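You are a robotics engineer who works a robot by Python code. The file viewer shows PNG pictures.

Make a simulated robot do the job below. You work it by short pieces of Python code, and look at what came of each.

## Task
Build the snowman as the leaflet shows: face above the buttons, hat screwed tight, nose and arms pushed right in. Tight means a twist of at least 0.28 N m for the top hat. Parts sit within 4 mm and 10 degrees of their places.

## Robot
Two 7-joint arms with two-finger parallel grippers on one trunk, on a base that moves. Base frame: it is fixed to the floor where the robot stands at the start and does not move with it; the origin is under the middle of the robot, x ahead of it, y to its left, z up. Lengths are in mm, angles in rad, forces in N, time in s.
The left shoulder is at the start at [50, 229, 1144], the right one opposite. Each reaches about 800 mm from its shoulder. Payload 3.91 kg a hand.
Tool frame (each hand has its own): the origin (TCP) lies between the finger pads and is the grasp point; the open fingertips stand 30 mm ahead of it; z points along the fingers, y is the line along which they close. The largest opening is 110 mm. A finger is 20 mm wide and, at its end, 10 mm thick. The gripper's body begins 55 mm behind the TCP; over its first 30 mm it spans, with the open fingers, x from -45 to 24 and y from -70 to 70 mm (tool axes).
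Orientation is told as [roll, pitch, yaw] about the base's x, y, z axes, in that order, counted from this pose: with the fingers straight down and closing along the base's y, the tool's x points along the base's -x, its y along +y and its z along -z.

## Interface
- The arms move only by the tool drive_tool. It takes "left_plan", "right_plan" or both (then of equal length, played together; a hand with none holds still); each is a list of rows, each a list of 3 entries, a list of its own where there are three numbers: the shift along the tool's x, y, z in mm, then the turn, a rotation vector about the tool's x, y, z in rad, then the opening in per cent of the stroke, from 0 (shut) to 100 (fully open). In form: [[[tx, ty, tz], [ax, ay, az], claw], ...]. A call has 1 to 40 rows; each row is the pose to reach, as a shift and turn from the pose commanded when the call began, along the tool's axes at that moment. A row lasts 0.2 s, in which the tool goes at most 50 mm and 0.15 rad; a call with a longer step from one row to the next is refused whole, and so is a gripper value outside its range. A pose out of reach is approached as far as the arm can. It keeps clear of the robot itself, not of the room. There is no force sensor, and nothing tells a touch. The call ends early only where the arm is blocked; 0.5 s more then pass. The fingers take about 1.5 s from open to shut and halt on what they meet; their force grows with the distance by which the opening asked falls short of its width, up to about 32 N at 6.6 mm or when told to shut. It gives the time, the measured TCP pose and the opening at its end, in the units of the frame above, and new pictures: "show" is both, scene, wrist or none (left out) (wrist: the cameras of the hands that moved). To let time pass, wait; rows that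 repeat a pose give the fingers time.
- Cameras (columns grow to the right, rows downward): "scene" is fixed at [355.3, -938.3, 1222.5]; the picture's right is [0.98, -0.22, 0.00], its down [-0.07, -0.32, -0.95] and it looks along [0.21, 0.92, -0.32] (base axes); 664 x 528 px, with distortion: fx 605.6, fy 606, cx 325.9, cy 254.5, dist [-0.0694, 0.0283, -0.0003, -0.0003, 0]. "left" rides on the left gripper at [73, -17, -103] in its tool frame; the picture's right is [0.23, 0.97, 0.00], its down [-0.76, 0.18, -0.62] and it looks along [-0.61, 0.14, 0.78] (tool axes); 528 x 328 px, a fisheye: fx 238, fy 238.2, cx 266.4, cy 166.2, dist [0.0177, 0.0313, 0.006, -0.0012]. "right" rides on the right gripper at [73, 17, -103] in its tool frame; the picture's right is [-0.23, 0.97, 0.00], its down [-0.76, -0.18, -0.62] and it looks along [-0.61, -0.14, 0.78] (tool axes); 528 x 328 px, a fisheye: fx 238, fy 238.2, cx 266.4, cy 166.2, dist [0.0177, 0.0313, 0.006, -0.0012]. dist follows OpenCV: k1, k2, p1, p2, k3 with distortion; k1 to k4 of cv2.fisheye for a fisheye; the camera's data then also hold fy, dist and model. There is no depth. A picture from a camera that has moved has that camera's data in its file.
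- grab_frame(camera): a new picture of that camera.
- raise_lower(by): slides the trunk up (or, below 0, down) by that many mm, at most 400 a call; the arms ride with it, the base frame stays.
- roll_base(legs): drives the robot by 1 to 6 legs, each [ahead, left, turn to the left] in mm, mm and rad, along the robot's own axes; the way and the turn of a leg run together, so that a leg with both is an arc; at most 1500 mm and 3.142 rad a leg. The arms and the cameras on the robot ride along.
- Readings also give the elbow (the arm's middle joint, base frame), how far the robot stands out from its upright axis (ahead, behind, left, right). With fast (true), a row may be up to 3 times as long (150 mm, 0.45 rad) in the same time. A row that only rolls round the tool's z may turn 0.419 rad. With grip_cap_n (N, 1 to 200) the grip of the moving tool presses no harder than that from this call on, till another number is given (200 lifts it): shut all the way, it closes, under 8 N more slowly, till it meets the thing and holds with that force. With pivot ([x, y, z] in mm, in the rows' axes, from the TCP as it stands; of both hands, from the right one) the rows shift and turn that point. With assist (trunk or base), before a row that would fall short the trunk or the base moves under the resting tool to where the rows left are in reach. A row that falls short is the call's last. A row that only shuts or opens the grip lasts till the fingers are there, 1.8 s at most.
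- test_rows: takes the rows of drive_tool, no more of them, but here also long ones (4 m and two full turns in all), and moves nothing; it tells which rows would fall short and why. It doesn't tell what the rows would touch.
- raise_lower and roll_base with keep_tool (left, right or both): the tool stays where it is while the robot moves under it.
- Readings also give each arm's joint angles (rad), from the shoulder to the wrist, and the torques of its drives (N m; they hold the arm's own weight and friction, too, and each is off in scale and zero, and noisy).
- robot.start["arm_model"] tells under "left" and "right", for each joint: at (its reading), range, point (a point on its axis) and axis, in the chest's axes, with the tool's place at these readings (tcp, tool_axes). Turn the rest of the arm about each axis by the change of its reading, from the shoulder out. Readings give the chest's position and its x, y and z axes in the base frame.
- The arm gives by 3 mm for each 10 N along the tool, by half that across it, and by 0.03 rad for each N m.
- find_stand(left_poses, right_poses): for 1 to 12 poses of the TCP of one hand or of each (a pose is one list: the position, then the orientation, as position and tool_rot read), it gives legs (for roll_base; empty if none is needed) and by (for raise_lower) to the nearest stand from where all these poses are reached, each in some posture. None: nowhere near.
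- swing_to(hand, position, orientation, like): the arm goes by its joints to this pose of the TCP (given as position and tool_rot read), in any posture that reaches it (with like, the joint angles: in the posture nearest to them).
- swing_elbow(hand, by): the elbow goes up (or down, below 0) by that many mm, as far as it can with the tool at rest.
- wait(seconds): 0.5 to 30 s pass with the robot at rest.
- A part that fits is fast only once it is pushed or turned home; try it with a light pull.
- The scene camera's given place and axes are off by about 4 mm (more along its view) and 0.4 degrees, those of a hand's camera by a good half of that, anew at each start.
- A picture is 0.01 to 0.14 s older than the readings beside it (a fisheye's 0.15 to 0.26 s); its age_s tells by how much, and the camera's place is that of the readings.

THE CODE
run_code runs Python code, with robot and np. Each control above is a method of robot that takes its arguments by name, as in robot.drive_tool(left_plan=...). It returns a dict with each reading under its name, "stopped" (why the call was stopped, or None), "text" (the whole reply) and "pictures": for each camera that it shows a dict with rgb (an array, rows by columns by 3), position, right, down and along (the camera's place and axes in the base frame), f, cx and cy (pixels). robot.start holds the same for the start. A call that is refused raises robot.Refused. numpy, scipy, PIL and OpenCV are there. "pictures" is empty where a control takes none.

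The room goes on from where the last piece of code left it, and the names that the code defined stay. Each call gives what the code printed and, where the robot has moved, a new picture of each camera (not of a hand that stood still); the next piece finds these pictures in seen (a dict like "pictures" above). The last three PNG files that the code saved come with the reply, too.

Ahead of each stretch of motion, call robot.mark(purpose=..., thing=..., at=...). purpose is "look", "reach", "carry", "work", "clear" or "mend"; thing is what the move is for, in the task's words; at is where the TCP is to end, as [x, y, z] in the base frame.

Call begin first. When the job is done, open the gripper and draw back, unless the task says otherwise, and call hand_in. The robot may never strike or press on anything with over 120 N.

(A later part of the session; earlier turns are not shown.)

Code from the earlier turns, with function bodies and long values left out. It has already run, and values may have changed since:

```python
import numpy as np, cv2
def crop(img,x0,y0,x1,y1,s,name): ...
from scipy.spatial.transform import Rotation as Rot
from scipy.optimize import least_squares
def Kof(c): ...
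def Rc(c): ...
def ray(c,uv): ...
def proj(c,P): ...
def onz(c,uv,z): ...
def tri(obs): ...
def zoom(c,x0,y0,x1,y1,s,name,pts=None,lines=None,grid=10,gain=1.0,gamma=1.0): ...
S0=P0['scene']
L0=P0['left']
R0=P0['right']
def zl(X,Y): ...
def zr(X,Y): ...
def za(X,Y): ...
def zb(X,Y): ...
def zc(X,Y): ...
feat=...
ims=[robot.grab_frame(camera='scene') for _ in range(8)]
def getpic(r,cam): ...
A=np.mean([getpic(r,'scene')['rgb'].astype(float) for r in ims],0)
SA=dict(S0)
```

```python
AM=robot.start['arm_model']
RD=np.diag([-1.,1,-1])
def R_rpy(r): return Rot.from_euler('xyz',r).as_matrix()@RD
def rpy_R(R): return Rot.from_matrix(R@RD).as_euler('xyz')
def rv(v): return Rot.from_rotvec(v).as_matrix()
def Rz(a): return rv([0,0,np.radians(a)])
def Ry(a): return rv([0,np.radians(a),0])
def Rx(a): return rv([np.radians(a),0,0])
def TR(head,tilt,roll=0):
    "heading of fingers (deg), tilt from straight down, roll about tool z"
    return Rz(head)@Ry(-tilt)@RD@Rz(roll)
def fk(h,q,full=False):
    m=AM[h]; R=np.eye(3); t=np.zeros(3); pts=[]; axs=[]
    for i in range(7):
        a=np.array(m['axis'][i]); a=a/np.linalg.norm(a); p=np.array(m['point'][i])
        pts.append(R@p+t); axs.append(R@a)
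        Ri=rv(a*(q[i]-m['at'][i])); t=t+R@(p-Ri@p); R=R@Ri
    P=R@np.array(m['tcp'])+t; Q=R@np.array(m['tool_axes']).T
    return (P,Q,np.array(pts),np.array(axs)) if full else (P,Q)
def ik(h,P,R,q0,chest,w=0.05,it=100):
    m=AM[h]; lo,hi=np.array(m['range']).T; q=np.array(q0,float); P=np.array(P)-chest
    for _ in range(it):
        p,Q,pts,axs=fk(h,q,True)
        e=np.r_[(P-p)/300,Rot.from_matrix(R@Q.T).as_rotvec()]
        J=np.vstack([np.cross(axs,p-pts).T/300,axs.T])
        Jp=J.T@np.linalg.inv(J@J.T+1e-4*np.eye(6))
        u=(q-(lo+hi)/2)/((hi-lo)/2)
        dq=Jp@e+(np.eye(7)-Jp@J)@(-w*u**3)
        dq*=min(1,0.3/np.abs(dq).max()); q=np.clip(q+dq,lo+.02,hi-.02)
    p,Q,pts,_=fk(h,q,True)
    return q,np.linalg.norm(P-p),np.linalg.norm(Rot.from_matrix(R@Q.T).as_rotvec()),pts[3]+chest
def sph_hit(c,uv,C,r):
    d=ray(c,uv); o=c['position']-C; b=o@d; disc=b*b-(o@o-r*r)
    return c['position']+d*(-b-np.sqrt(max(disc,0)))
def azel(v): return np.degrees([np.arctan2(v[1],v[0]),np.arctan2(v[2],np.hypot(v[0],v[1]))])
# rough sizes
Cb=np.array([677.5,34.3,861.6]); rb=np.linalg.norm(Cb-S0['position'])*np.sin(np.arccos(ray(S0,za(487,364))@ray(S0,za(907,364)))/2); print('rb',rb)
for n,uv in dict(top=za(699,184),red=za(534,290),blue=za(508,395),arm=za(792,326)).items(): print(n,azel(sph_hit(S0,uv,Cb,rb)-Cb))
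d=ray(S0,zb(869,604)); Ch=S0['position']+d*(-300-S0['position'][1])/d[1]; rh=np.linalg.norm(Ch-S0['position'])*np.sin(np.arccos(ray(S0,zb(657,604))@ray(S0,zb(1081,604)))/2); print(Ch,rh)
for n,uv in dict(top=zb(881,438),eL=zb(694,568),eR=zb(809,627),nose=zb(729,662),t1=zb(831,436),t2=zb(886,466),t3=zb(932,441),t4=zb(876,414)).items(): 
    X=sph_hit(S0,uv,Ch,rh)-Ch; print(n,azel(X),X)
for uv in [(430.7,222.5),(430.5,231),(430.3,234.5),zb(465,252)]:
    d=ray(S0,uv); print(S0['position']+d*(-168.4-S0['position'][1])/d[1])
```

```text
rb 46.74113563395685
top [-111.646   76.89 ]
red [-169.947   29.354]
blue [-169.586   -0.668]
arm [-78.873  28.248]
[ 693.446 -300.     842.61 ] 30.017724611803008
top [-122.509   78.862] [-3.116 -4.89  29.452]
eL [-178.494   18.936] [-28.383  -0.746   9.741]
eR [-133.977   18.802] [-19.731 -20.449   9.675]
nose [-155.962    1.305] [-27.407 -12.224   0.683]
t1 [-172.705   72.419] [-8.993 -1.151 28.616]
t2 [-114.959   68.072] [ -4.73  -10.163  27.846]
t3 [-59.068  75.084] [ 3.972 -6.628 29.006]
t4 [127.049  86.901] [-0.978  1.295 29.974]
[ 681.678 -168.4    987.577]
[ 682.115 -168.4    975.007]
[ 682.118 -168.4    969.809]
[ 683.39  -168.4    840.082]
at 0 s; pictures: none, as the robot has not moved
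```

```python
psi=-7; SX=np.array([683,-168,0.])
def at(z): return SX+[0,0,z]
def back(C,R,s): return np.array(C)-R[:,2]*s
def show(h,seq,chest,q=None):
    q=np.array(AM[h]['at']) if q is None else q
    P,R=fk(h,q); P=P+chest
    for n,P1,R1 in seq:
        dr=Rot.from_matrix(R1@R.T).as_rotvec()
        for s in np.linspace(0,1,8)[1:]:
            q,ep,er,el=ik(h,P+(P1-P)*s,rv(dr*s)@R,q,chest,it=15)
        P,R=np.array(P1),R1
        print(f'{h[0]} {n:14s}',np.round(q,2),f'err {ep:.0f} {er:.2f} elbow',np.round(el))
    return q
chest=np.array([110,-170,1144.5])
Lseq=[('body pick',back(Cb,TR(-30,55),15),TR(-30,55)),
('body above',back(at(1040),TR(-48,55),15),TR(-48,55)),
('body down',back(at(881),TR(-48,55),15),TR(-48,55)),
('hat pick',np.array([561,10,855]),TR(0,0)),
('hat on',at(1020),TR(0,0)),('hat -90',at(1020),TR(-90,0)),('hat -180',at(1020),TR(-180,0)),('hat -270',at(1020),TR(-270,0)),('hat -180',at(1020),TR(-180,0)),
('arm pick',np.array([507,-362,900]),TR(-92,0)),
('arm in',back(at(881),TR(-97,60),115),TR(-97,60)),
]
show('left',Lseq,chest)
Rseq=[('head pick',back(Ch,TR(24,40),15),TR(24,40)),
('head above',back(at(1025),TR(-7,40),15),TR(-7,40)),
('head down',back(at(949),TR(-7,40),15),TR(-7,40)),
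('hold body',back(at(881),TR(30,60),15),TR(30,60)),
('nose pick',np.array([508,-312,865]),TR(0,0)),
('nose in',back(at(949),TR(-7,90),65),TR(-7,90)),
('arm pick',np.array([505,-412,900]),TR(88,0)),
('arm in',back(at(881),TR(83,60),115),TR(83,60)),
('hold hat',at(1020),TR(83,0)),
]
show('right',Rseq,chest)
```

```text
l body pick      [ 1.22  1.02 -1.66  1.8  -2.55  0.39 -2.3 ] err 0 0.00 elbow [ 327.  313. 1081.]
l body above     [ 1.67  0.61 -1.66  1.74 -1.91  0.63 -2.63] err 0 0.00 elbow [ 425.  219. 1170.]
l body down      [ 1.37  0.56 -1.77  1.63 -2.37  0.41 -2.41] err 0 0.00 elbow [ 428.  206. 1087.]
l hat pick       [ 1.46  0.74 -1.74  1.78 -1.7   1.35 -2.09] err 0 0.00 elbow [ 400.  254. 1114.]
l hat on         [ 1.73  0.   -1.65  0.84 -1.4   1.62 -2.31] err 0 0.00 elbow [ 466.   40. 1192.]
l hat -90        [ 1.67  0.   -1.51  0.83 -1.54  1.68 -2.98] err 0 0.89 elbow [ 468.   40. 1176.]
l hat -180       [ 1.66  0.   -1.49  0.83 -1.56  1.69 -2.98] err 0 2.47 elbow [ 469.   40. 1174.]
l hat -270       [ 1.72  0.   -1.63  0.83 -1.42  1.63 -0.74] err 0 0.00 elbow [ 467.   40. 1189.]
l hat -180       [ 1.75 -0.   -1.7   0.83 -1.35  1.6   0.83] err 0 0.00 elbow [ 465.   39. 1198.]
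l arm pick       [ 1.6  -0.38 -1.81  1.05 -1.42  1.37  2.95] err 0 0.00 elbow [ 440.  -74. 1148.]
l arm in         [ 1.26  0.49 -1.29  0.89 -0.82  1.31  1.63] err 0 0.00 elbow [ 431.  187. 1062.]
r head pick      [ 1.14  0.71 -1.45  1.67 -2.35  0.87 -2.41] err 0 0.00 elbow [ 387. -586. 1044.]
r head above     [ 1.8   0.19 -1.74  1.54 -2.04  1.4  -1.59] err 0 0.00 elbow [ 461. -437. 1212.]
r head down      [ 1.75  0.15 -1.91  1.54 -2.11  1.27 -1.46] err 0 0.00 elbow [ 466. -427. 1192.]
r hold body      [ 1.26  0.5  -1.7   1.73 -2.84  0.76 -1.81] err 12 0.09 elbow [ 427. -530. 1056.]
r nose pick      [ 1.46  0.72 -1.73  1.97 -1.75  1.39 -1.86] err 0 0.00 elbow [ 404. -588. 1113.]
r nose in        [ 1.72 -0.17 -2.39  1.74 -2.81  1.82 -0.68] err 0 0.00 elbow [ 462. -332. 1175.]
r arm pick       [ 1.96  0.93 -2.23  2.06 -1.52  1.16 -2.98] err 0 0.66 elbow [ 347. -639. 1208.]
r arm in         [ 0.81  0.47 -0.58  1.34 -1.48  1.29 -2.98] err 0 1.21 elbow [ 375. -531.  963.]
r hold hat       [ 1.66 -0.01 -1.49  0.82 -1.56  1.69 -2.98] err 0 0.77 elbow [ 468. -375. 1174.]
at 0 s; pictures: none, as the robot has not moved
```

```python
for chest in [np.array([110,-170,1144.5]),np.array([110,-170,1200.5])]:
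    print(chest)
    Lseq=[('body pick',back(Cb,TR(-30,55),15),TR(-30,55)),
    ('body above',back(at(1040),TR(-48,55),15),TR(-48,55)),
    ('body down',back(at(881),TR(-48,55),15),TR(-48,55)),
    ('hat pick',np.array([561,10,855]),TR(90,0)),
    ('hat on',at(1020),TR(200,0)),('hat',at(1020),TR(280,0)),('hat',at(1020),TR(150,0)),('hat',at(1020),TR(0,0)),
    ('arm pick',np.array([507,-362,900]),TR(88,0)),
    ('arm in',back(at(881),TR(-97,60),130),TR(-97,60,180)),
    ]
    show('left',Lseq,chest)
    Rseq=[('head pick',back(Ch,TR(24,40),15),TR(24,40)),
    ('head above',back(at(1025),TR(-7,40),15),TR(-7,40)),
    ('head down',back(at(949),TR(-7,40),15),TR(-7,40)),
    ('hold body',back(at(881),TR(40,55),15),TR(40,55)),
    ('nose pick',np.array([508,-312,865]),TR(-92,0)),
    ('nose in',back(at(949),TR(-7,90),65),TR(-7,90,90)),
    ('arm pick',np.array([505,-412,900]),TR(-92,0)),
    ('arm in',back(at(881),TR(83,60),130),TR(83,60,180)),
    ('hold hat',at(1020),TR(-97,0)),
    ]
    show('right',Rseq,chest)
print(TR(-7,90,90)[:,0],TR(-92,0)[:,0])
def pose6(P,R): return [*map(float,P),*map(float,rpy_R(R))]
print(robot.find_stand(left_poses=[pose6(p,r) for n,p,r in Lseq],right_poses=[pose6(p,r) for n,p,r in Rseq])['text'])
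```

```text
[ 110.  -170.  1144.5]
l body pick      [ 1.22  1.02 -1.66  1.8  -2.55  0.39 -2.3 ] err 0 0.00 elbow [ 327.  313. 1081.]
l body above     [ 1.67  0.61 -1.66  1.74 -1.91  0.63 -2.63] err 0 0.00 elbow [ 425.  219. 1170.]
l body down      [ 1.37  0.56 -1.77  1.63 -2.37  0.41 -2.41] err 0 0.00 elbow [ 428.  206. 1087.]
l hat pick       [ 1.26  0.75 -1.49  1.78 -1.82  1.49 -0.54] err 0 0.00 elbow [ 390.  255. 1073.]
l hat on         [ 1.73  0.   -1.65  0.83 -1.4   1.62  1.18] err 0 0.00 elbow [ 466.   39. 1192.]
l hat            [ 1.77 -0.   -1.74  0.83 -1.31  1.58  2.57] err 0 0.00 elbow [ 465.   38. 1202.]
l hat            [ 1.74  0.   -1.67  0.83 -1.38  1.61  0.3 ] err 0 0.00 elbow [ 466.   39. 1194.]
l hat            [ 1.73  0.   -1.64  0.84 -1.41  1.62 -2.31] err 0 0.00 elbow [ 466.   40. 1191.]
l arm pick       [ 1.57 -0.38 -1.77  1.05 -1.47  1.4  -0.19] err 0 0.00 elbow [ 441.  -73. 1140.]
l arm in         [ 1.23  0.49 -1.19  0.89 -0.9   1.37 -1.49] err 0 0.00 elbow [ 428.  189. 1057.]
r head pick      [ 1.14  0.71 -1.45  1.67 -2.35  0.87 -2.41] err 0 0.00 elbow [ 387. -586. 1044.]
r head above     [ 1.8   0.19 -1.74  1.54 -2.04  1.4  -1.59] err 0 0.00 elbow [ 461. -437. 1212.]
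r head down      [ 1.75  0.15 -1.91  1.54 -2.11  1.27 -1.46] err 0 0.00 elbow [ 466. -427. 1192.]
r hold body      [ 1.37  0.52 -1.77  1.67 -2.62  0.56 -2.08] err 0 0.00 elbow [ 432. -537. 1085.]
r nose pick      [ 1.29  0.73 -1.54  1.97 -1.82  1.51 -0.28] err 0 0.00 elbow [ 396. -590. 1078.]
r nose in        [ 1.72 -0.17 -2.39  1.74 -2.82  1.82  0.89] err 0 0.00 elbow [ 462. -334. 1174.]
r arm pick       [ 1.65  1.02 -1.86  2.06 -1.63  1.36 -0.5 ] err 0 0.00 elbow [ 338. -654. 1154.]
r arm in         [ 1.14  0.72 -1.2   1.35 -0.97  0.99 -1.18] err 0 0.00 elbow [ 386. -589. 1048.]
r hold hat       [ 1.74 -0.01 -1.67  0.82 -1.38  1.61 -0.62] err 0 0.00 elbow [ 466. -375. 1194.]
[ 110.  -170.  1200.5]
l body pick      [ 1.04  0.96 -1.58  1.68 -2.72  0.32 -2.23] err 0 0.00 elbow [ 327.  301. 1102.]
l body above     [ 1.58  0.6  -1.71  1.73 -2.07  0.55 -2.55] err 0 0.00 elbow [ 427.  218. 1199.]
l body down      [ 1.23  0.52 -1.73  1.52 -2.48  0.35 -2.42] err 0 0.00 elbow [ 421.  196. 1103.]
l hat pick       [ 1.09  0.71 -1.42  1.7  -1.95  1.45 -0.59] err 0 0.00 elbow [ 381.  247. 1088.]
l hat on         [ 1.61  0.02 -1.62  0.87 -1.5   1.56  1.2 ] err 0 0.00 elbow [ 470.   44. 1213.]
l hat            [ 1.66  0.01 -1.72  0.87 -1.41  1.51  2.59] err 0 0.00 elbow [ 469.   43. 1224.]
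l hat            [ 1.64  0.01 -1.68  0.87 -1.45  1.53  0.32] err 0 0.00 elbow [ 470.   43. 1219.]
l hat            [ 1.63  0.02 -1.67  0.87 -1.46  1.54 -2.29] err 0 0.00 elbow [ 470.   44. 1217.]
l arm pick       [ 1.41 -0.38 -1.78  0.98 -1.61  1.36 -0.21] err 5 0.01 elbow [ 436.  -75. 1152.]
l arm in         [ 1.15  0.43 -1.17  0.76 -0.93  1.37 -1.61] err 0 0.00 elbow [ 427.  172. 1089.]
r head pick      [ 1.05  0.66 -1.47  1.56 -2.45  0.77 -2.4 ] err 0 0.00 elbow [ 383. -574. 1074.]
r head above     [ 1.68  0.18 -1.76  1.55 -2.17  1.38 -1.54] err 0 0.00 elbow [ 467. -436. 1230.]
r head down      [ 1.63  0.13 -1.94  1.5  -2.23  1.23 -1.41] err 0 0.00 elbow [ 470. -422. 1210.]
r hold body      [ 1.22  0.49 -1.74  1.57 -2.76  0.5  -2.07] err 0 0.00 elbow [ 424. -527. 1099.]
r nose pick      [ 1.11  0.7  -1.49  1.9  -1.98  1.48 -0.33] err 0 0.00 elbow [ 384. -584. 1091.]
r nose in        [ 1.59 -0.23 -2.49  1.61 -2.84  1.8   0.96] err 0 0.00 elbow [ 459. -316. 1189.]
r arm pick       [ 1.55  0.99 -1.92  2.   -1.74  1.24 -0.49] err 0 0.00 elbow [ 347. -647. 1190.]
r arm in         [ 1.03  0.67 -1.18  1.26 -0.98  0.97 -1.3 ] err 0 0.00 elbow [ 382. -577. 1077.]
r hold hat       [ 1.64  0.   -1.68  0.85 -1.45  1.53 -0.6 ] err 0 0.00 elbow [ 469. -379. 1218.]
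[ 0.122  0.993 -0.   ] [0.035 0.999 0.   ]
legs: None
by: None
at 0 s; pictures: scene
```

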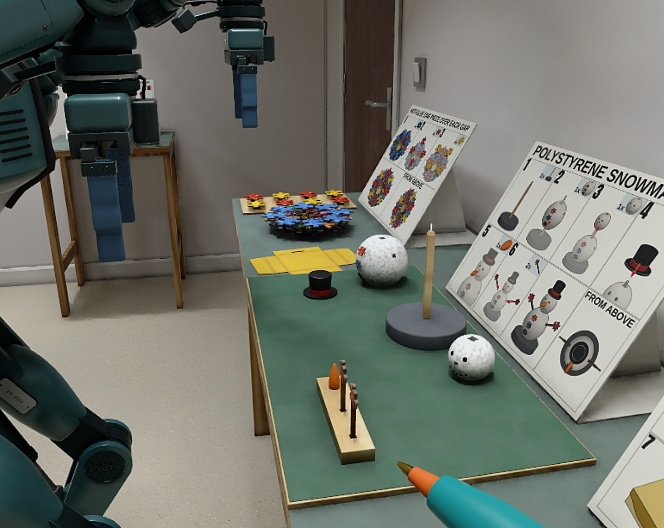

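```python
def fs(L=None,R=None):
    kw={}
    if L: kw['left_poses']=[pose6(p,r) for n,p,r in L]
    if R: kw['right_poses']=[pose6(p,r) for n,p,r in R]
    r=robot.find_stand(**kw); return r['legs'],r['by']
for s in Lseq: print('L',s[0],fs([s]))
for s in Rseq: print('R',s[0],fs(None,[s]))
print(fs(Lseq)); print(fs(None,Rseq)); print(fs(Lseq[:8],Rseq[:4]))
```

```text
L body pick ([[75.0, 0.0, 0.0]], 0.0)
L body above ([[75.0, -75.0, 0.0]], 0.0)
L body down ([[150.0, 0.0, 0.0]], 0.0)
L hat pick ([[75.0, -75.0, 0.0]], 0.0)
L hat on ([[150.0, -150.0, 0.0], [0.0, 0.0, -0.262]], 0.0)
L hat ([[150.0, -150.0, 0.0], [0.0, 0.0, -0.262]], 0.0)
L hat ([[150.0, -150.0, 0.0], [0.0, 0.0, -0.262]], 0.0)
L hat ([[150.0, -150.0, 0.0], [0.0, 0.0, -0.262]], 0.0)
L arm pick ([[150.0, -225.0, 0.0]], 0.0)
L arm in ([[150.0, 0.0, 0.0], [0.0, 0.0, -0.262]], 0.0)
R head pick ([[75.0, 0.0, 0.0]], 0.0)
R head above ([[75.0, 0.0, 0.0]], 0.0)
R head down ([[75.0, 0.0, 0.0]], 0.0)
R hold body ([[75.0, 0.0, 0.0]], 0.0)
R nose pick ([], 0.0)
R nose in ([], 0.0)
R arm pick ([], 0.0)
R arm in ([[150.0, -75.0, 0.0]], 0.0)
R hold hat ([[150.0, 75.0, 0.0]], 0.0)
([[150.0, -150.0, 0.0], [0.0, 0.0, -0.262]], 0.0)
([[150.0, 0.0, 0.0]], 0.0)
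([[150.0, -150.0, 0.0], [0.0, 0.0, -0.262]], 0.0)
at 0 s; pictures: scene
```

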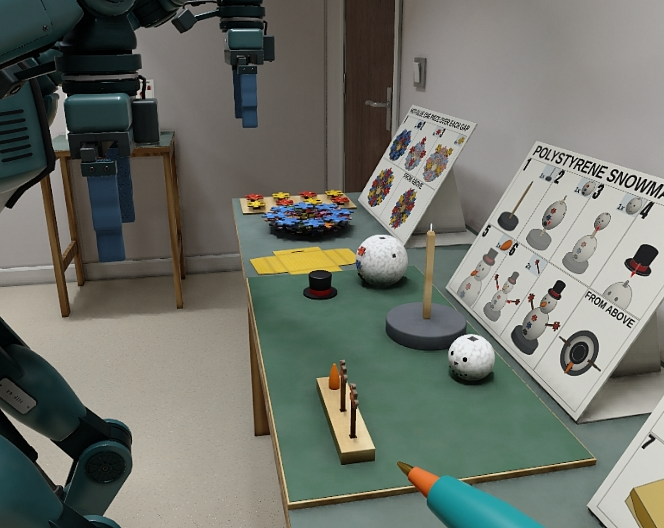

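```python
PICS={'S0':SA,'L0':L0,'R0':R0}
STATE={'r':robot.start}
def upd(r):
    STATE['r']=r; return r
def cur(h):
    r=STATE['r']; return np.array(r[h+'_position'],float),R_rpy(r[h+'_tool_rot'])
for k,h in (('L0','left'),('R0','right')): PICS[k]['tcp'],PICS[k]['R']=cur(h); PICS[k]['cam']=h
SA['cam']='scene'
def snap(cam,key,n=4):
    rs=[robot.grab_frame(camera=cam)['pictures'][cam] for _ in range(n)]
    c=dict(rs[-1]); c['rgb']=np.mean([x['rgb'].astype(float) for x in rs],0).round().astype(np.uint8); c['cam']=cam
    if cam!='scene': c['tcp'],c['R']=cur(cam)
    PICS[key]=c; return c
robot.mark(purpose='reach',thing='snowman body',at=[593,-185,1140])
r=upd(robot.roll_base(legs=[[146,-168,0]]))
print(r['text'])
snap('left','L1');snap('right','R1');snap('scene','S1')
```

```text
t: 2.0
left_position: [598.1, -192.0, 1139.0]
left_tool_rot: [0.003, 0.001, -0.002]
left_finger_gap: 110.2
left_joint angles: [2.128, 0.14, -1.74, 1.339, -1.018, 1.623, -1.976]
left_joint torques: [13.94, 2.19, 5.38, -3.7, 0.04, 0.06, -0.14]
left_elbow: [466.8, 78.1, 1306.5]
right_position: [439.7, -557.5, 1082.5]
right_tool_rot: [0.002, 0.003, -0.003]
right_finger_gap: 110.2
right_joint angles: [0.775, 1.602, -0.302, 2.196, -1.26, 1.936, -2.477]
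right_joint torques: [4.57, 7.37, 4.95, -1.52, 0.0, 0.08, -0.03]
right_elbow: [208.3, -711.9, 1159.9]
trunk travel left (down, up): [-364.0, 139.0]
robot x, y, heading: [148.9, -175.9, -0.004]
stands out: [494.0, 295.0, 315.0, 603.0]
chest position: [148.8, -175.6, 1143.6]
chest axes: [[1.0, -0.0039, -0.001], [0.0039, 1.0, 0.0011], [0.001, -0.0011, 1.0]]
at 2 s; pictures: scene, right, left
```

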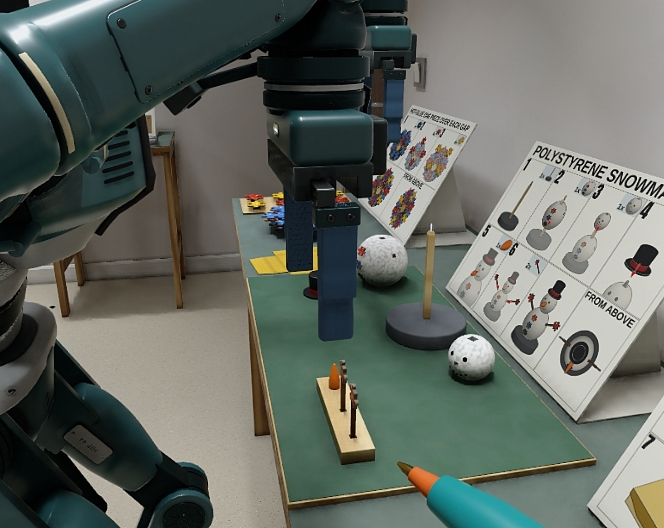

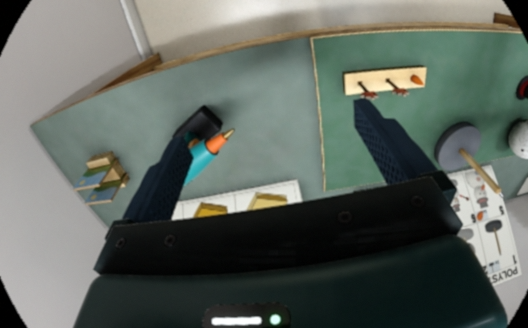

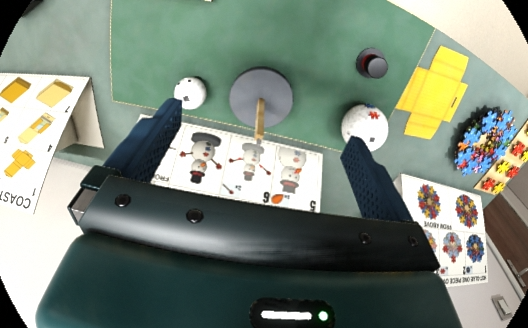

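```python
L1=PICS['L1'];R1=PICS['R1']
zoom(L1,165,55,305,160,9,'a.png')
zoom(L1,320,20,450,160,8,'b.png')
zoom(R1,300,25,528,205,6,'c.png')
```

```text
at 2 s; pictures: a.png, b.png, c.png
```

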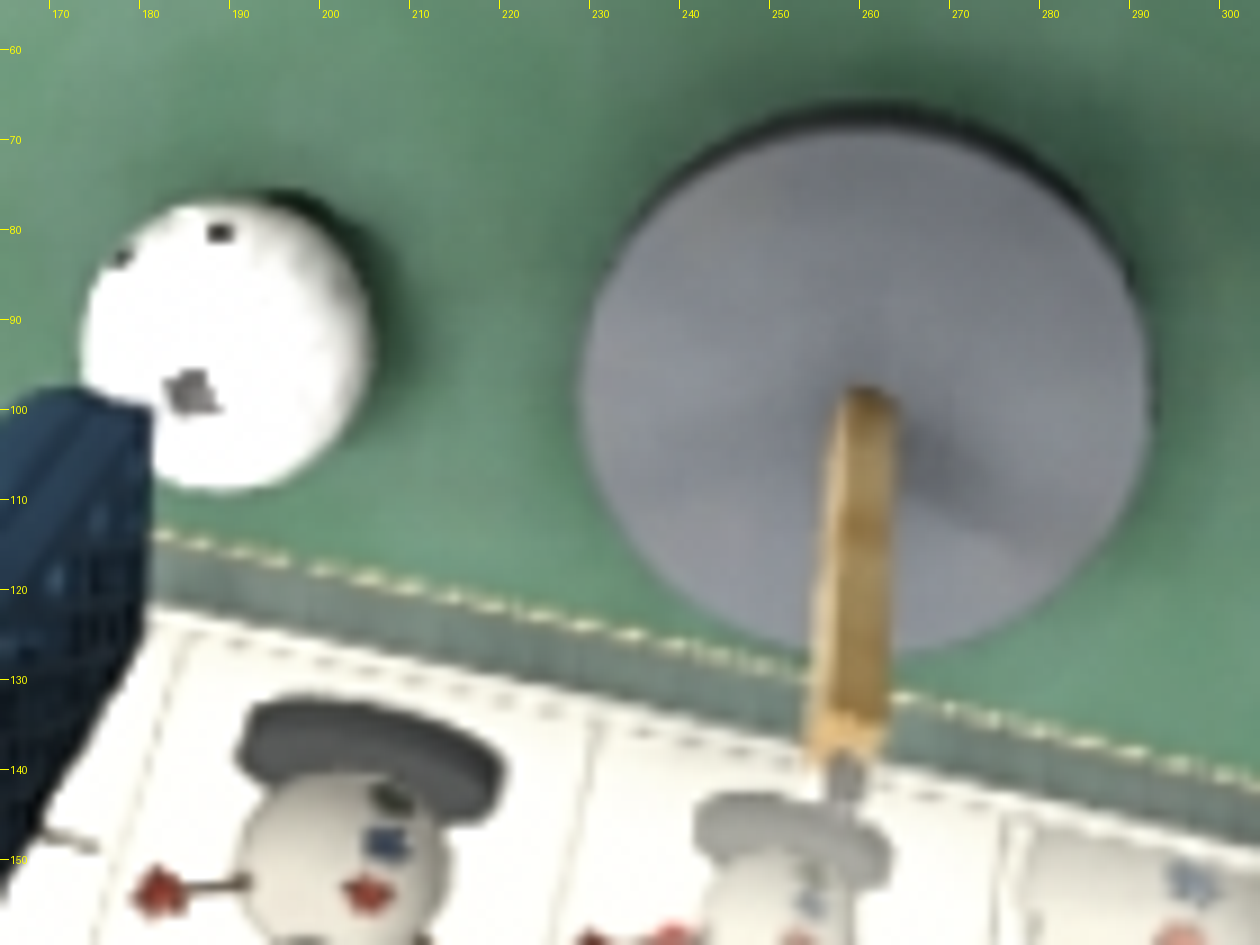

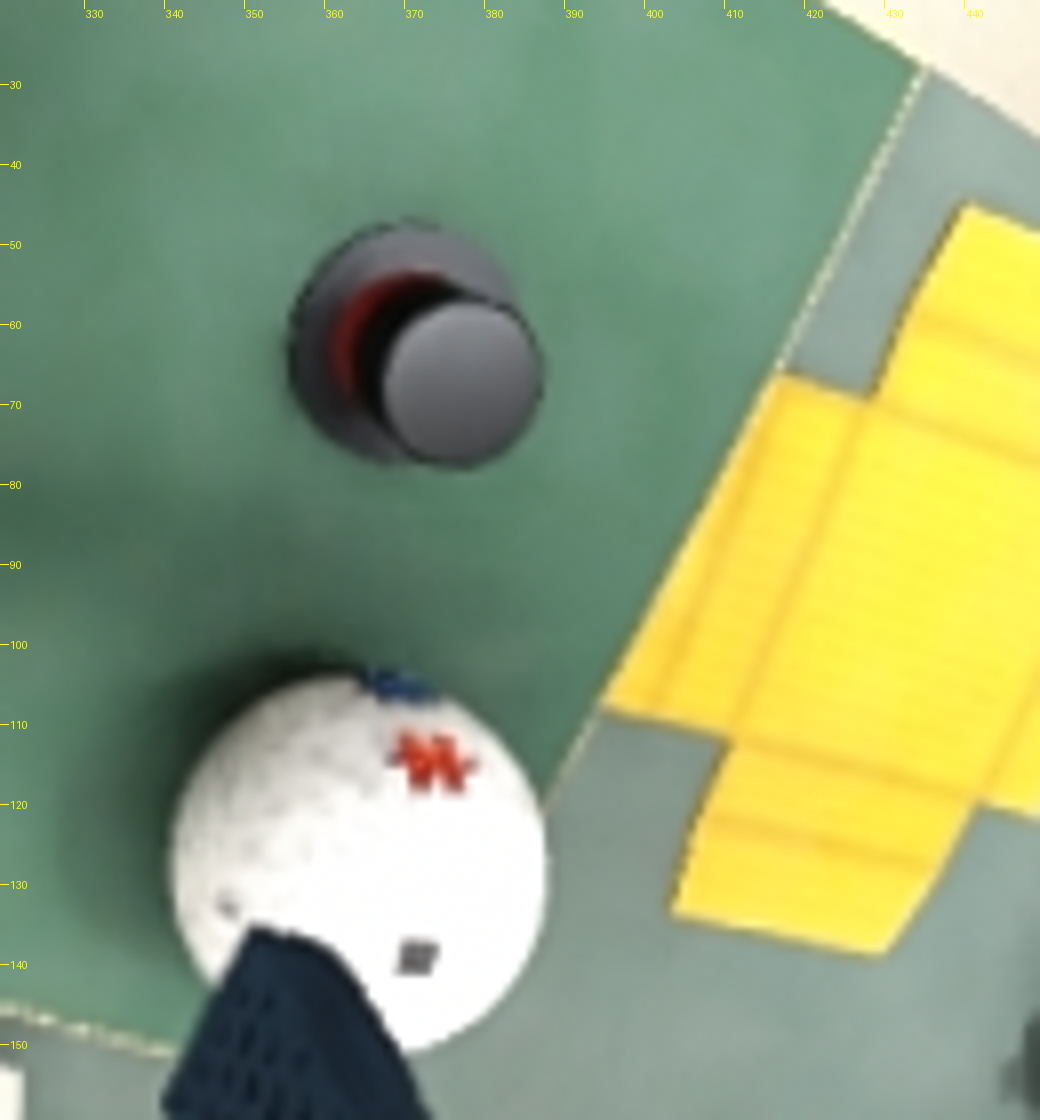

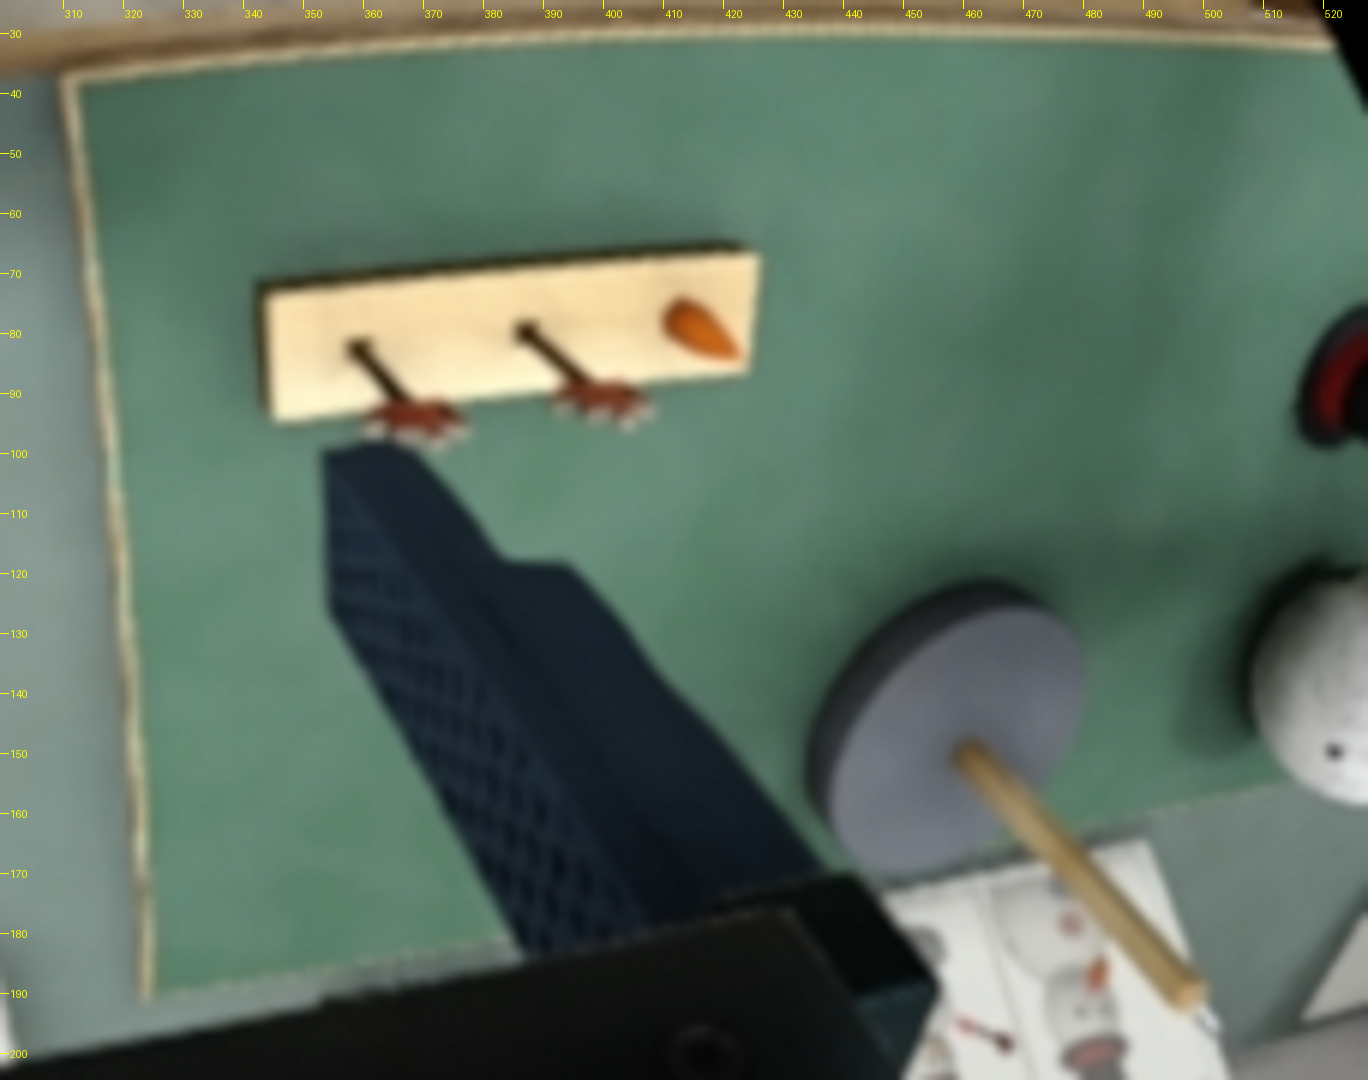

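```python
for k in ('L0','L1','R0','R1'):
    c=PICS[k]; print(k,c['R'].T@(c['position']-c['tcp']),np.round(Rot.from_matrix(c['R'].T@Rc(c)).as_rotvec(),4))
from scipy.ndimage import map_coordinates, gaussian_filter1d
def Z(x0,y0,s): return lambda X,Y:(x0+X/s-.5,y0+Y/s-.5)
def lin(img): return (img.astype(float)/255)
def edge_along(c,pts,nrm,w=2.5,mode='any',chan=None):
    img=lin(c['rgb']); ts=np.arange(-w-1.5,w+1.51,.1); out=[]
    for p,n in zip(pts,nrm):
        tg=np.array([-n[1],n[0]])
        prof=0
        for o in (-.5,0,.5):
            q=p+ts[:,None]*n+o*tg
            prof=prof+np.stack([map_coordinates(img[...,i],[q[:,1],q[:,0]],order=1,mode='nearest') for i in range(3)],1)/3
        g=gaussian_filter1d(prof,5,axis=0,order=1)*10
        if chan is not None: g=g@np.array(chan,float); m=g
        elif mode=='any': m=np.linalg.norm(g,axis=1)
        elif mode=='fall': m=-g.sum(1)/1.7
        else: m=g.sum(1)/1.7
        ok=np.abs(ts)<=w; i=np.argmax(np.where(ok,m,-9))
        sel=(np.abs(ts-ts[i])<1.2); ww=np.clip(m[sel]-.5*m[i],0,None)
        t=(ts[sel]*ww).sum()/max(ww.sum(),1e-9)
        out.append([*(p+t*n),m[i],t])
    return np.array(out)
def basis(d):
    d=d/np.linalg.norm(d); a=np.cross([0,0,1.],d) if abs(d[2])<.99 else np.array([0,1.,0]); a=a-d*(a@d); a/=np.linalg.norm(a); return a,np.cross(d,a)
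def sph_outline(c,C,r,n=60):
    v=np.array(C)-c['position']; D=np.linalg.norm(v); d=v/D; a,b=basis(d); t=np.linspace(0,2*np.pi,n,endpoint=False)
    al=np.arcsin(r/D); return proj(c,c['position']+100*(np.cos(al)*d+np.sin(al)*(np.cos(t)[:,None]*a+np.sin(t)[:,None]*b)))
def circ3(C,r,n=60,ax=(0,0,1.)):
    a,b=basis(np.array(ax,float)); t=np.linspace(0,2*np.pi,n,endpoint=False); return np.array(C)+r*(np.cos(t)[:,None]*a+np.sin(t)[:,None]*b)
def closed_edges(c,o,keep=None,w=2.5,mode='any',thr=0.04,chan=None):
    tg=np.roll(o,-1,0)-np.roll(o,1,0); n=np.c_[tg[:,1],-tg[:,0]]; n/=np.linalg.norm(n,axis=1)[:,None]
    if np.mean(np.sum((o-o.mean(0))*n,1))<0: n=-n
    H,W=c['rgb'].shape[:2]
    m=(o[:,0]>4)&(o[:,0]<W-5)&(o[:,1]>4)&(o[:,1]<H-5)
    if keep is not None: m&=np.array([keep(u,v) for u,v in o])
    e=edge_along(c,o[m],n[m],w,mode,chan); return e[e[:,2]>thr][:,:2]
# ---- bundle
OBS=[]   # (kind,pic,name,data,sigma)
PAR={}   # name -> array
CAMP={'scene':np.zeros(6),'left':np.zeros(6),'right':np.zeros(6)}
PICP={}
EXTRA={}
def camfix(c,camp,picp):
    d=dict(c); R=Rc(c); p=c['position']
    if picp is not None and 'tcp' in c:
        Q=rv(picp[3:]/1000); p=c['tcp']+Q@(p-c['tcp'])+picp[:3]; R=Q@R
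    p=p+R@camp[:3]; R=R@rv(camp[3:]/1000)
    d['position']=p; d['right'],d['down'],d['along']=R.T; return d
def CC(key): c=PICS[key]; return camfix(c,CAMP[c['cam']],PICP.get(key))
def resid_obs(kind,c,p,data):
    if kind=='pt': return (proj(c,p[:3])-np.array(data))
    if kind=='sph':
        v=p[:3]-c['position']; D=np.linalg.norm(v); d=ray(c,data)
        return (np.arccos(np.clip(d@v/D,-1,1))-np.arcsin(p[3]/D))*c['f']
    if kind=='circ':
        X=onz(c,data,p[2]); v=X[:,:2]-p[:2]; u=v/np.linalg.norm(v,axis=1)[:,None]
        Y=np.c_[p[:2]+u*p[3],np.full(len(u),p[2])]; q=proj(c,Y); t=proj(c,Y+np.c_[-u[:,1],u[:,0],0*u[:,0]]*.1)-q; t/=np.linalg.norm(t,axis=1)[:,None]
        e=np.array(data)-q; return e[:,0]*t[:,1]-e[:,1]*t[:,0]
    return kind(c,p,data)
def bundle(verbose=True):
    pk=sorted({o[1] for o in OBS if PICS[o[1]]['cam']!='scene'}); names=list(PAR)
    for k in pk: PICP.setdefault(k,np.zeros(6))
    sl={}; x0=[]; i=0
    for k,v in [(('c',k),v) for k,v in CAMP.items()]+[(('p',k),PICP[k]) for k in pk]+[(('n',k),PAR[k]) for k in names]:
        sl[k]=slice(i,i+len(v)); i+=len(v); x0+=list(v)
    x0=np.array(x0,float)
    def blocks(x):
        cams={k:camfix(PICS[k],x[sl['c',PICS[k]['cam']]],x[sl['p',k]] if k in pk else None) for k in {o[1] for o in OBS}}
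        B=[]
        for kind,k,n,data,sg in OBS: B.append(np.ravel(resid_obs(kind,cams[k],x[sl['n',n]],data))/sg)
        B.append(x[sl['c','scene']]/[3,3,5,6,6,6])
        for h in ('left','right'): B.append(x[sl['c',h]]/[1.7,1.7,2.5,4,4,4])
        for k in pk: B.append(x[sl['p',k]]/[.4,.4,.4,1.5,1.5,1.5])
        g={n:x[sl['n',n]] for n in names}
        for f in EXTRA.values(): B.append(np.ravel(f(g)))
        return B
    B=blocks(x0); from scipy.sparse import lil_matrix
    N=sum(map(len,B)); sp=np.zeros((N,len(x0)),bool); j=0
    for bi,b in enumerate(B):
        s=slice(j,j+len(b)); j+=len(b)
        if bi<len(OBS):
            kind,k,n,_,_=OBS[bi]; sp[s,sl['c',PICS[k]['cam']]]=1; sp[s,sl['n',n]]=1
            if k in pk: sp[s,sl['p',k]]=1
        elif bi<len(OBS)+3: sp[s,sl['c',['scene','left','right'][bi-len(OBS)]]]=1
        elif bi<len(OBS)+3+len(pk): sp[s,sl['p',pk[bi-len(OBS)-3]]]=1
        else:
            f=list(EXTRA.values())[bi-len(OBS)-3-len(pk)]
            for n in names:
                g={m:x0[sl['n',m]].copy() for m in names}; g[n]+=np.random.rand(len(g[n]))
                if not np.allclose(np.ravel(f(g)),b): sp[s,sl['n',n]]=1
    from scipy.optimize._numdiff import approx_derivative, group_columns
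    from scipy.sparse import csr_matrix
    spm=csr_matrix(sp); gr=group_columns(spm); F=lambda x:np.concatenate(blocks(x))
    jac=lambda x:approx_derivative(F,x,method='2-point',abs_step=1e-4,sparsity=(spm,gr)).toarray()
    s=least_squares(F,x0,jac=jac,loss='soft_l1',f_scale=1.5,max_nfev=25,x_scale='jac')
    x=s.x; cov=np.linalg.pinv(s.jac.T@s.jac); sd=np.sqrt(np.diag(cov))
    for k in CAMP: CAMP[k]=x[sl['c',k]]
    for k in pk: PICP[k]=x[sl['p',k]]
    for n in names: PAR[n]=x[sl['n',n]]
    if verbose:
        for k in CAMP: print(k,np.round(CAMP[k],1),'+-',np.round(sd[sl['c',k]],1))
        for n in (names if verbose is True else verbose): print(f'{n:10s}',np.round(PAR[n],1),'+-',np.round(sd[sl['n',n]],1))
        for o,b in zip(OBS,blocks(x)):
            e=np.sqrt(np.mean(b**2))*o[4]
            if e>0.7: print('  big resid',o[1],o[2],round(e,2))
def addpt(name,key,uv,sg=0.5):
    OBS[:]=[o for o in OBS if not(o[0]=='pt' and o[1]==key and o[2]==name)]
    OBS.append(('pt',key,name,uv,sg))
    ob=[(CC(o[1]),o[3]) for o in OBS if o[0]=='pt' and o[2]==name]
    if len(ob)>=2 and (name not in PAR or len(PAR[name])==3): PAR[name]=tri(ob)[0]
def addobs(kind,key,name,data,sg):
    OBS[:]=[o for o in OBS if not(o[0]==kind and o[1]==key and o[2]==name)]
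    OBS.append((kind,key,name,data,sg))
key={id(S0):'S0',id(L0):'L0',id(R0):'R0'}
for n,v in feat.items():
    if n in('body ctr','stick base','mat c1','mat c2','mat c4'): continue
    for c,uv in v: addpt(n,key[id(c)],uv,0.6)
a=Z(165,55,9);b=Z(320,20,8);c_=Z(300,25,6)
for n,uv in {'head hole':a(191,392),'head eyeL':a(220,232),'screw tip':a(845,793),'hat top':b(464,384),'body hole':b(417,958),'red btn':b(433,763),'blue btn':b(396,686),'body armR':b(228,905),'head eyeR':a(120,258)}.items(): addpt(n,'L1',uv,0.6)
for n,uv in {'body armR':za(792,326),'head eyeR':zb(809,627),'screw tip':(430.5,223)}.items(): addpt(n,'S0',uv,0.6)
for n,uv in {'body armR':c_(1334,752),'screw tip':c_(1213,1026),'rack c1':c_(266,296),'rack c2':c_(274,423),'rack c3':c_(761,253),'rack c4':c_(748,373),'arm2 base':c_(358,349),'arm1 base':c_(526,331),'nose tip':c_(739,356)}.items(): addpt(n,'R1',uv,0.6)
bundle()
```

```text
L0 [  72.4    -15.704 -104.284] [-0.57  -0.449  1.287]
L1 [  72.174  -15.528 -105.275] [-0.565 -0.452  1.289]
R0 [  72.882   17.87  -102.418] [-0.48  -0.602  1.724]
R1 [  73.354   16.883 -101.047] [-0.478 -0.604  1.725]
scene [  4.2   2.6 -15.6 -11.6  10.    0.8] +- [3.  2.9 4.  3.6 3.5 4.5]
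left [ 3.7  0.7  0.2 -3.4  3.  -0.8] +- [2.8 1.6 2.  3.9 3.5 2.5]
right [-1.4 -0.5 -0.9  2.  -4.6  2.6] +- [1.9 1.5 2.  3.5 3.8 2.8]
hat top    [575.6  18.9 832.4] +- [2.4 3.  2.8]
body hole  [697.9  43.1 884.1] +- [2.7 3.1 2.9]
red btn    [656.6  34.4 864.9] +- [2.5 3.1 2.9]
blue btn   [649.   31.1 840.8] +- [2.6 3.1 2.9]
head hole  [ 708.7 -307.2  854.9] +- [2.3 2.7 2.4]
head eyeL  [ 680.3 -307.8  837.5] +- [2.2 2.7 2.4]
nose tip   [ 517.9 -316.3  847.9] +- [2.  2.5 2.2]
arm1 base  [ 516.1 -368.   814.6] +- [2.  2.5 2.3]
arm2 base  [ 513.8 -419.3  814.5] +- [2.  2.5 2.3]
rack c1    [ 494.3 -444.   814.4] +- [2.  2.4 2.3]
rack c2    [ 531.3 -446.   815.3] +- [2.  2.5 2.5]
rack c3    [ 500.7 -289.7  814.2] +- [2.  2.5 2.3]
rack c4    [ 537.5 -291.2  815.6] +- [2.2 2.6 2.6]
mat c3     [793.4 113.8 796.8] +- [3.5 3.7 3.6]
body armR  [706.4   0.9 864. ] +- [2.7 3.5 3.1]
head eyeR  [ 688.5 -329.1  838.4] +- [2.3 2.7 2.4]
screw tip  [ 697.7 -173.5  974.4] +- [2.3 2.8 2.4]
at 2 s; pictures: none, as the robot has not moved
```

```python
for cam,k in (('left','L1'),('right','R1'),('scene','S1')):
    r=robot.grab_frame(camera=cam); c=r['pictures'][cam]
    print(cam,r['taken'],c['age_s'],c['position'],PICS[k]['position'],PICS[k]['age_s'],seen[cam]['position'] if cam in seen else None,np.abs(c['rgb'].astype(float)-PICS[k]['rgb']).mean())
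    g0=cv2.cvtColor(c['rgb'],cv2.COLOR_RGB2GRAY).astype(np.float32)[:150]; g1=cv2.cvtColor(PICS[k]['rgb'],cv2.COLOR_RGB2GRAY).astype(np.float32)[:150]
    print(cv2.phaseCorrelate(g0,g1))
# where would L1,R1 have to be, given the start-only triangulation?
pts={n:tri([(PICS[o[1]],o[3]) for o in OBS if o[2]==n and o[1] in('S0','L0','R0')])[0] for n in PAR if sum(o[2]==n and o[1] in('S0','L0','R0') for o in OBS)>=2}
for o in OBS:
    if o[1] in('L1','R1') and o[2] in pts:
        print(o[1],o[2],np.round(onz(PICS[o[1]],o[3],pts[o[2]][2])-pts[o[2]],1))
```

```text
left  0.235 [ 526.  -207.7 1244.3] [ 526.  -207.7 1244.3] 0.235 [ 526.  -207.7 1244.3] 5.51016067689086
((0.0024224322253871833, -0.02288439142235177), 0.9903299404191382)
right  0.198 [ 366.7 -540.6 1183.8] [ 366.7 -540.6 1183.8] 0.198 [ 366.7 -540.6 1183.8] 2.3404375307957626
((0.009277608192462594, -0.007998071798553497), 1.0027902922453704)
scene  0.076 [ 355.3 -938.3 1222.5] [ 355.3 -938.3 1222.5] 0.076 [ 355.3 -938.3 1222.5] 0.6452923436168918
((0.49839094315626653, 0.005051438601000768), 0.9984122664840133)
L1 head hole [  8.2 -10.    0. ]
L1 head eyeL [  8.7 -10.7   0. ]
L1 hat top [11.2 -7.5  0. ]
L1 body hole [11.3 -9.   0. ]
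L1 red btn [11.7 -8.3  0. ]
L1 blue btn [11.4 -9.2  0. ]
R1 rack c1 [  4.1 -10.3   0. ]
R1 rack c2 [ 5.1 -8.7  0. ]
R1 rack c3 [  4.5 -10.5   0. ]
R1 rack c4 [ 3.5 -7.7  0. ]
R1 arm2 base [  4.1 -10.    0. ]
R1 arm1 base [  3.7 -10.1   0. ]
R1 nose tip [  3.4 -12.2   0. ]
at 2 s; pictures: none, as the robot has not moved
```

```python
import inspect
CAMP={'scene':np.zeros(6),'left':np.zeros(6),'right':np.zeros(6),'odo':np.zeros(3)}
PICP.clear()
PICS['L0']['old']=PICS['R0']['old']=True
ODOC=np.array([600,-170,0.])
def camfix(c,camp,picp,odo):
    d=dict(c); R=Rc(c); p=c['position']
    if picp is not None and 'tcp' in c:
        Q=rv(picp[3:]/1000); p=c['tcp']+Q@(p-c['tcp'])+picp[:3]; R=Q@R
    p=p+R@camp[:3]; R=R@rv(camp[3:]/1000)
    if c['cam']=='scene' or c.get('old'):
        Q=rv([0,0,odo[2]/1000]); p=ODOC+Q@(p-ODOC)+[odo[0],odo[1],0]; R=Q@R
    d['position']=p; d['right'],d['down'],d['along']=R.T; return d
def CC(key): c=PICS[key]; return camfix(c,CAMP[c['cam']],PICP.get(key),CAMP['odo'])
from scipy.optimize._numdiff import approx_derivative, group_columns
from scipy.sparse import csr_matrix
PRI={'scene':[3,3,5,6,6,6],'left':[1.7,1.7,2.5,4,4,4],'right':[1.7,1.7,2.5,4,4,4],'odo':[15,15,20]}
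def bundle(verbose=True):
    OB=[o for o in OBS if o[2] in PAR]
    pk=sorted({o[1] for o in OB if PICS[o[1]]['cam']!='scene' and 'tcp' in PICS[o[1]]}); names=list(PAR)
    for k in pk: PICP.setdefault(k,np.zeros(6))
    sl={}; x0=[]; i=0
    for k,v in [(('c',k),v) for k,v in CAMP.items()]+[(('p',k),PICP[k]) for k in pk]+[(('n',k),PAR[k]) for k in names]:
        sl[k]=slice(i,i+len(v)); i+=len(v); x0+=list(v)
    x0=np.array(x0,float)
    def blocks(x):
        cams={k:camfix(PICS[k],x[sl['c',PICS[k]['cam']]],x[sl['p',k]] if k in pk else None,x[sl['c','odo']]) for k in {o[1] for o in OB}}
        B=[]
        for kind,k,n,data,sg in OB: B.append(np.ravel(resid_obs(kind,cams[k],x[sl['n',n]],data))/sg)
        for k in CAMP: B.append(x[sl['c',k]]/PRI[k])
        for k in pk: B.append(x[sl['p',k]]/[.4,.4,.4,1.5,1.5,1.5])
        g={n:x[sl['n',n]] for n in names}
        for f in EXTRA.values(): B.append(np.ravel(f(g)))
        return B
    B=blocks(x0); N=sum(map(len,B)); sp=np.zeros((N,len(x0)),bool); j=0; nc=len(CAMP)
    for bi,b in enumerate(B):
        s=slice(j,j+len(b)); j+=len(b)
        if bi<len(OB):
            kind,k,n,_,_=OB[bi]; sp[s,sl['c',PICS[k]['cam']]]=1; sp[s,sl['n',n]]=1; sp[s,sl['c','odo']]=1
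            if k in pk: sp[s,sl['p',k]]=1
        elif bi<len(OB)+nc: sp[s,sl['c',list(CAMP)[bi-len(OB)]]]=1
        elif bi<len(OB)+nc+len(pk): sp[s,sl['p',pk[bi-len(OB)-nc]]]=1
        else:
            f=list(EXTRA.values())[bi-len(OB)-nc-len(pk)]
            for n in names:
                g={m:x0[sl['n',m]].copy() for m in names}; g[n]+=np.random.rand(len(g[n]))
                if not np.allclose(np.ravel(f(g)),b): sp[s,sl['n',n]]=1
    spm=csr_matrix(sp); gr=group_columns(spm); F=lambda x:np.concatenate(blocks(x))
    jac=lambda x:approx_derivative(F,x,method='2-point',abs_step=1e-4,sparsity=(spm,gr)).toarray()
    s=least_squares(F,x0,jac=jac,loss='soft_l1',f_scale=1.5,max_nfev=20,ftol=1e-5)
    x=s.x; cov=np.linalg.pinv(s.jac.T@s.jac); sd=np.sqrt(np.abs(np.diag(cov)))
    for k in CAMP: CAMP[k]=x[sl['c',k]]
    for k in pk: PICP[k]=x[sl['p',k]]
    for n in names: PAR[n]=x[sl['n',n]]
    if verbose:
        for k in CAMP: print(k,np.round(CAMP[k],1),'+-',np.round(sd[sl['c',k]],1))
        for n in (names if verbose is True else verbose): print(f'{n:10s}',np.round(PAR[n],1),'+-',np.round(sd[sl['n',n]],1))
        for o,b in zip(OB,blocks(x)):
            e=np.sqrt(np.mean(b**2))*o[4]
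            if e>0.7: print('  big resid',o[1],o[2],round(e,2))
bundle(False)
PAR['body']=np.r_[PAR['body hole']-[0,0,41],46.5]; PAR['head']=np.r_[PAR['head hole']-[0,0,26.6],30]
PAR['stand']=np.r_[PAR['screw tip']-[0,0,147],59]; PAR['crown']=np.r_[PAR['hat top'],19]
EXTRA['lvl']=lambda g:np.r_[[(g[n][2]-g['rack c1'][2])/.2 for n in('rack c2','rack c3','rack c4')],(g['stand'][:2]-g['screw tip'][:2])/.4]
VIS={}
def add_sph(key,name,keep=None,mode='fall',w=2.5,sg=1.0,n=48,thr=.04,chan=None):
    c=CC(key); p=PAR[name]; e=closed_edges(c,sph_outline(c,p[:3],p[3],n),keep,w,mode,thr,chan); addobs('sph',key,name,e,sg); VIS.setdefault(key,{})[name]=e; return e
def add_circ(key,name,keep=None,mode='any',w=2.5,sg=1.0,n=48,thr=.02,chan=None):
    c=CC(key); p=PAR[name]; e=closed_edges(c,proj(c,circ3(p[:3],p[3],n)),keep,w,mode,thr,chan); addobs('circ',key,name,e,sg); VIS.setdefault(key,{})[name]=e; return e
for it in range(2):
    add_sph('S0','body',lambda u,v: v<272 and not(u>388 and v<247) and not(u<360 and v>243))
    add_sph('S0','head',lambda u,v: v<368 and not (u>488 and v<352 and v>345))
    add_sph('L0','body',lambda u,v: v>150)
    add_sph('L1','body',lambda u,v: not(v>135 and u<372) and not(v<110 and u>360))
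    add_sph('L1','head',lambda u,v: not(u<183 and v>94))
    add_circ('L1','stand',lambda u,v: not(abs(u-259)<8 and v>110))
    add_circ('R1','stand',lambda u,v: v<165 and not(u>462 and v>150))
    add_circ('S0','stand',lambda u,v: not(abs(u-426)<7 and v<310) and not(u>445 and v>325))
    add_circ('L1','crown',w=1.5)
    add_circ('L0','crown',w=1.5)
    bundle(it==1)
vp=lambda k:np.vstack(list(VIS[k].values()))
zoom(PICS['L1'],165,40,395,160,6,'a.png',pts=vp('L1'))
zoom(PICS['S0'],340,215,505,390,6,'b.png',pts=vp('S0'))
```

```text
scene [ 2.3 -0.7  0.7 -7.3  3.2  5.8] +- [2.6 2.4 3.9 2.9 3.1 3.7]
left [ 0.2 -0.5  0.   3.7  0.3 -1.7] +- [1.6 1.5 1.9 3.6 2.8 2.5]
right [-0.1 -0.1 -0.5  1.  -0.5  3.1] +- [1.5 1.4 1.9 3.2 2.9 2.8]
odo [ 5.5 -7.  -3.6] +- [1.3 1.3 2.8]
hat top    [571.2   5.1 845.1] +- [2.3 3.  3.3]
body hole  [689.5  27.9 895. ] +- [2.7 3.3 3.2]
red btn    [649.5  19.7 876.5] +- [2.6 3.2 3.2]
blue btn   [642.1  16.4 853.1] +- [2.6 3.2 3.3]
head hole  [ 701.2 -311.   863.9] +- [2.4 1.9 2.7]
head eyeL  [ 673.4 -311.7  847.1] +- [2.3 1.9 2.8]
nose tip   [ 515.3 -320.5  858.2] +- [1.9 1.9 2.7]
arm1 base  [ 513.3 -370.9  825.8] +- [1.9 1.8 2.8]
arm2 base  [ 511.2 -420.9  825.6] +- [1.9 1.7 2.8]
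rack c1    [ 492.1 -445.   825.8] +- [1.8 1.7 2.7]
rack c2    [ 528.3 -446.6  825.8] +- [1.9 1.7 2.7]
rack c3    [ 498.4 -294.7  825.8] +- [1.9 2.  2.7]
rack c4    [ 534.8 -296.   825.8] +- [2.  2.  2.7]
mat c3     [780.9  95.1 810.7] +- [3.6 4.3 3.9]
body armR  [698.  -12.2 875. ] +- [2.8 3.3 3.3]
head eyeR  [ 681.7 -332.   847.6] +- [2.3 1.9 2.7]
screw tip  [ 691.6 -179.6  980.2] +- [2.3 2.  2.3]
body       [689.5  28.3 853.3  46.7] +- [2.7 3.2 3.3 0.4]
head       [ 701.5 -310.9  838.5   29. ] +- [2.3 1.8 2.7 0.3]
stand      [ 691.7 -179.6  833.1   58.9] +- [2.3 2.  2.8 0.4]
crown      [571.5   5.2 846.7  19.6] +- [2.2 2.9 3.3 0.3]
  big resid S0 body 0.71
  big resid S0 head 0.85
at 2 s; pictures: a.png, b.png
```

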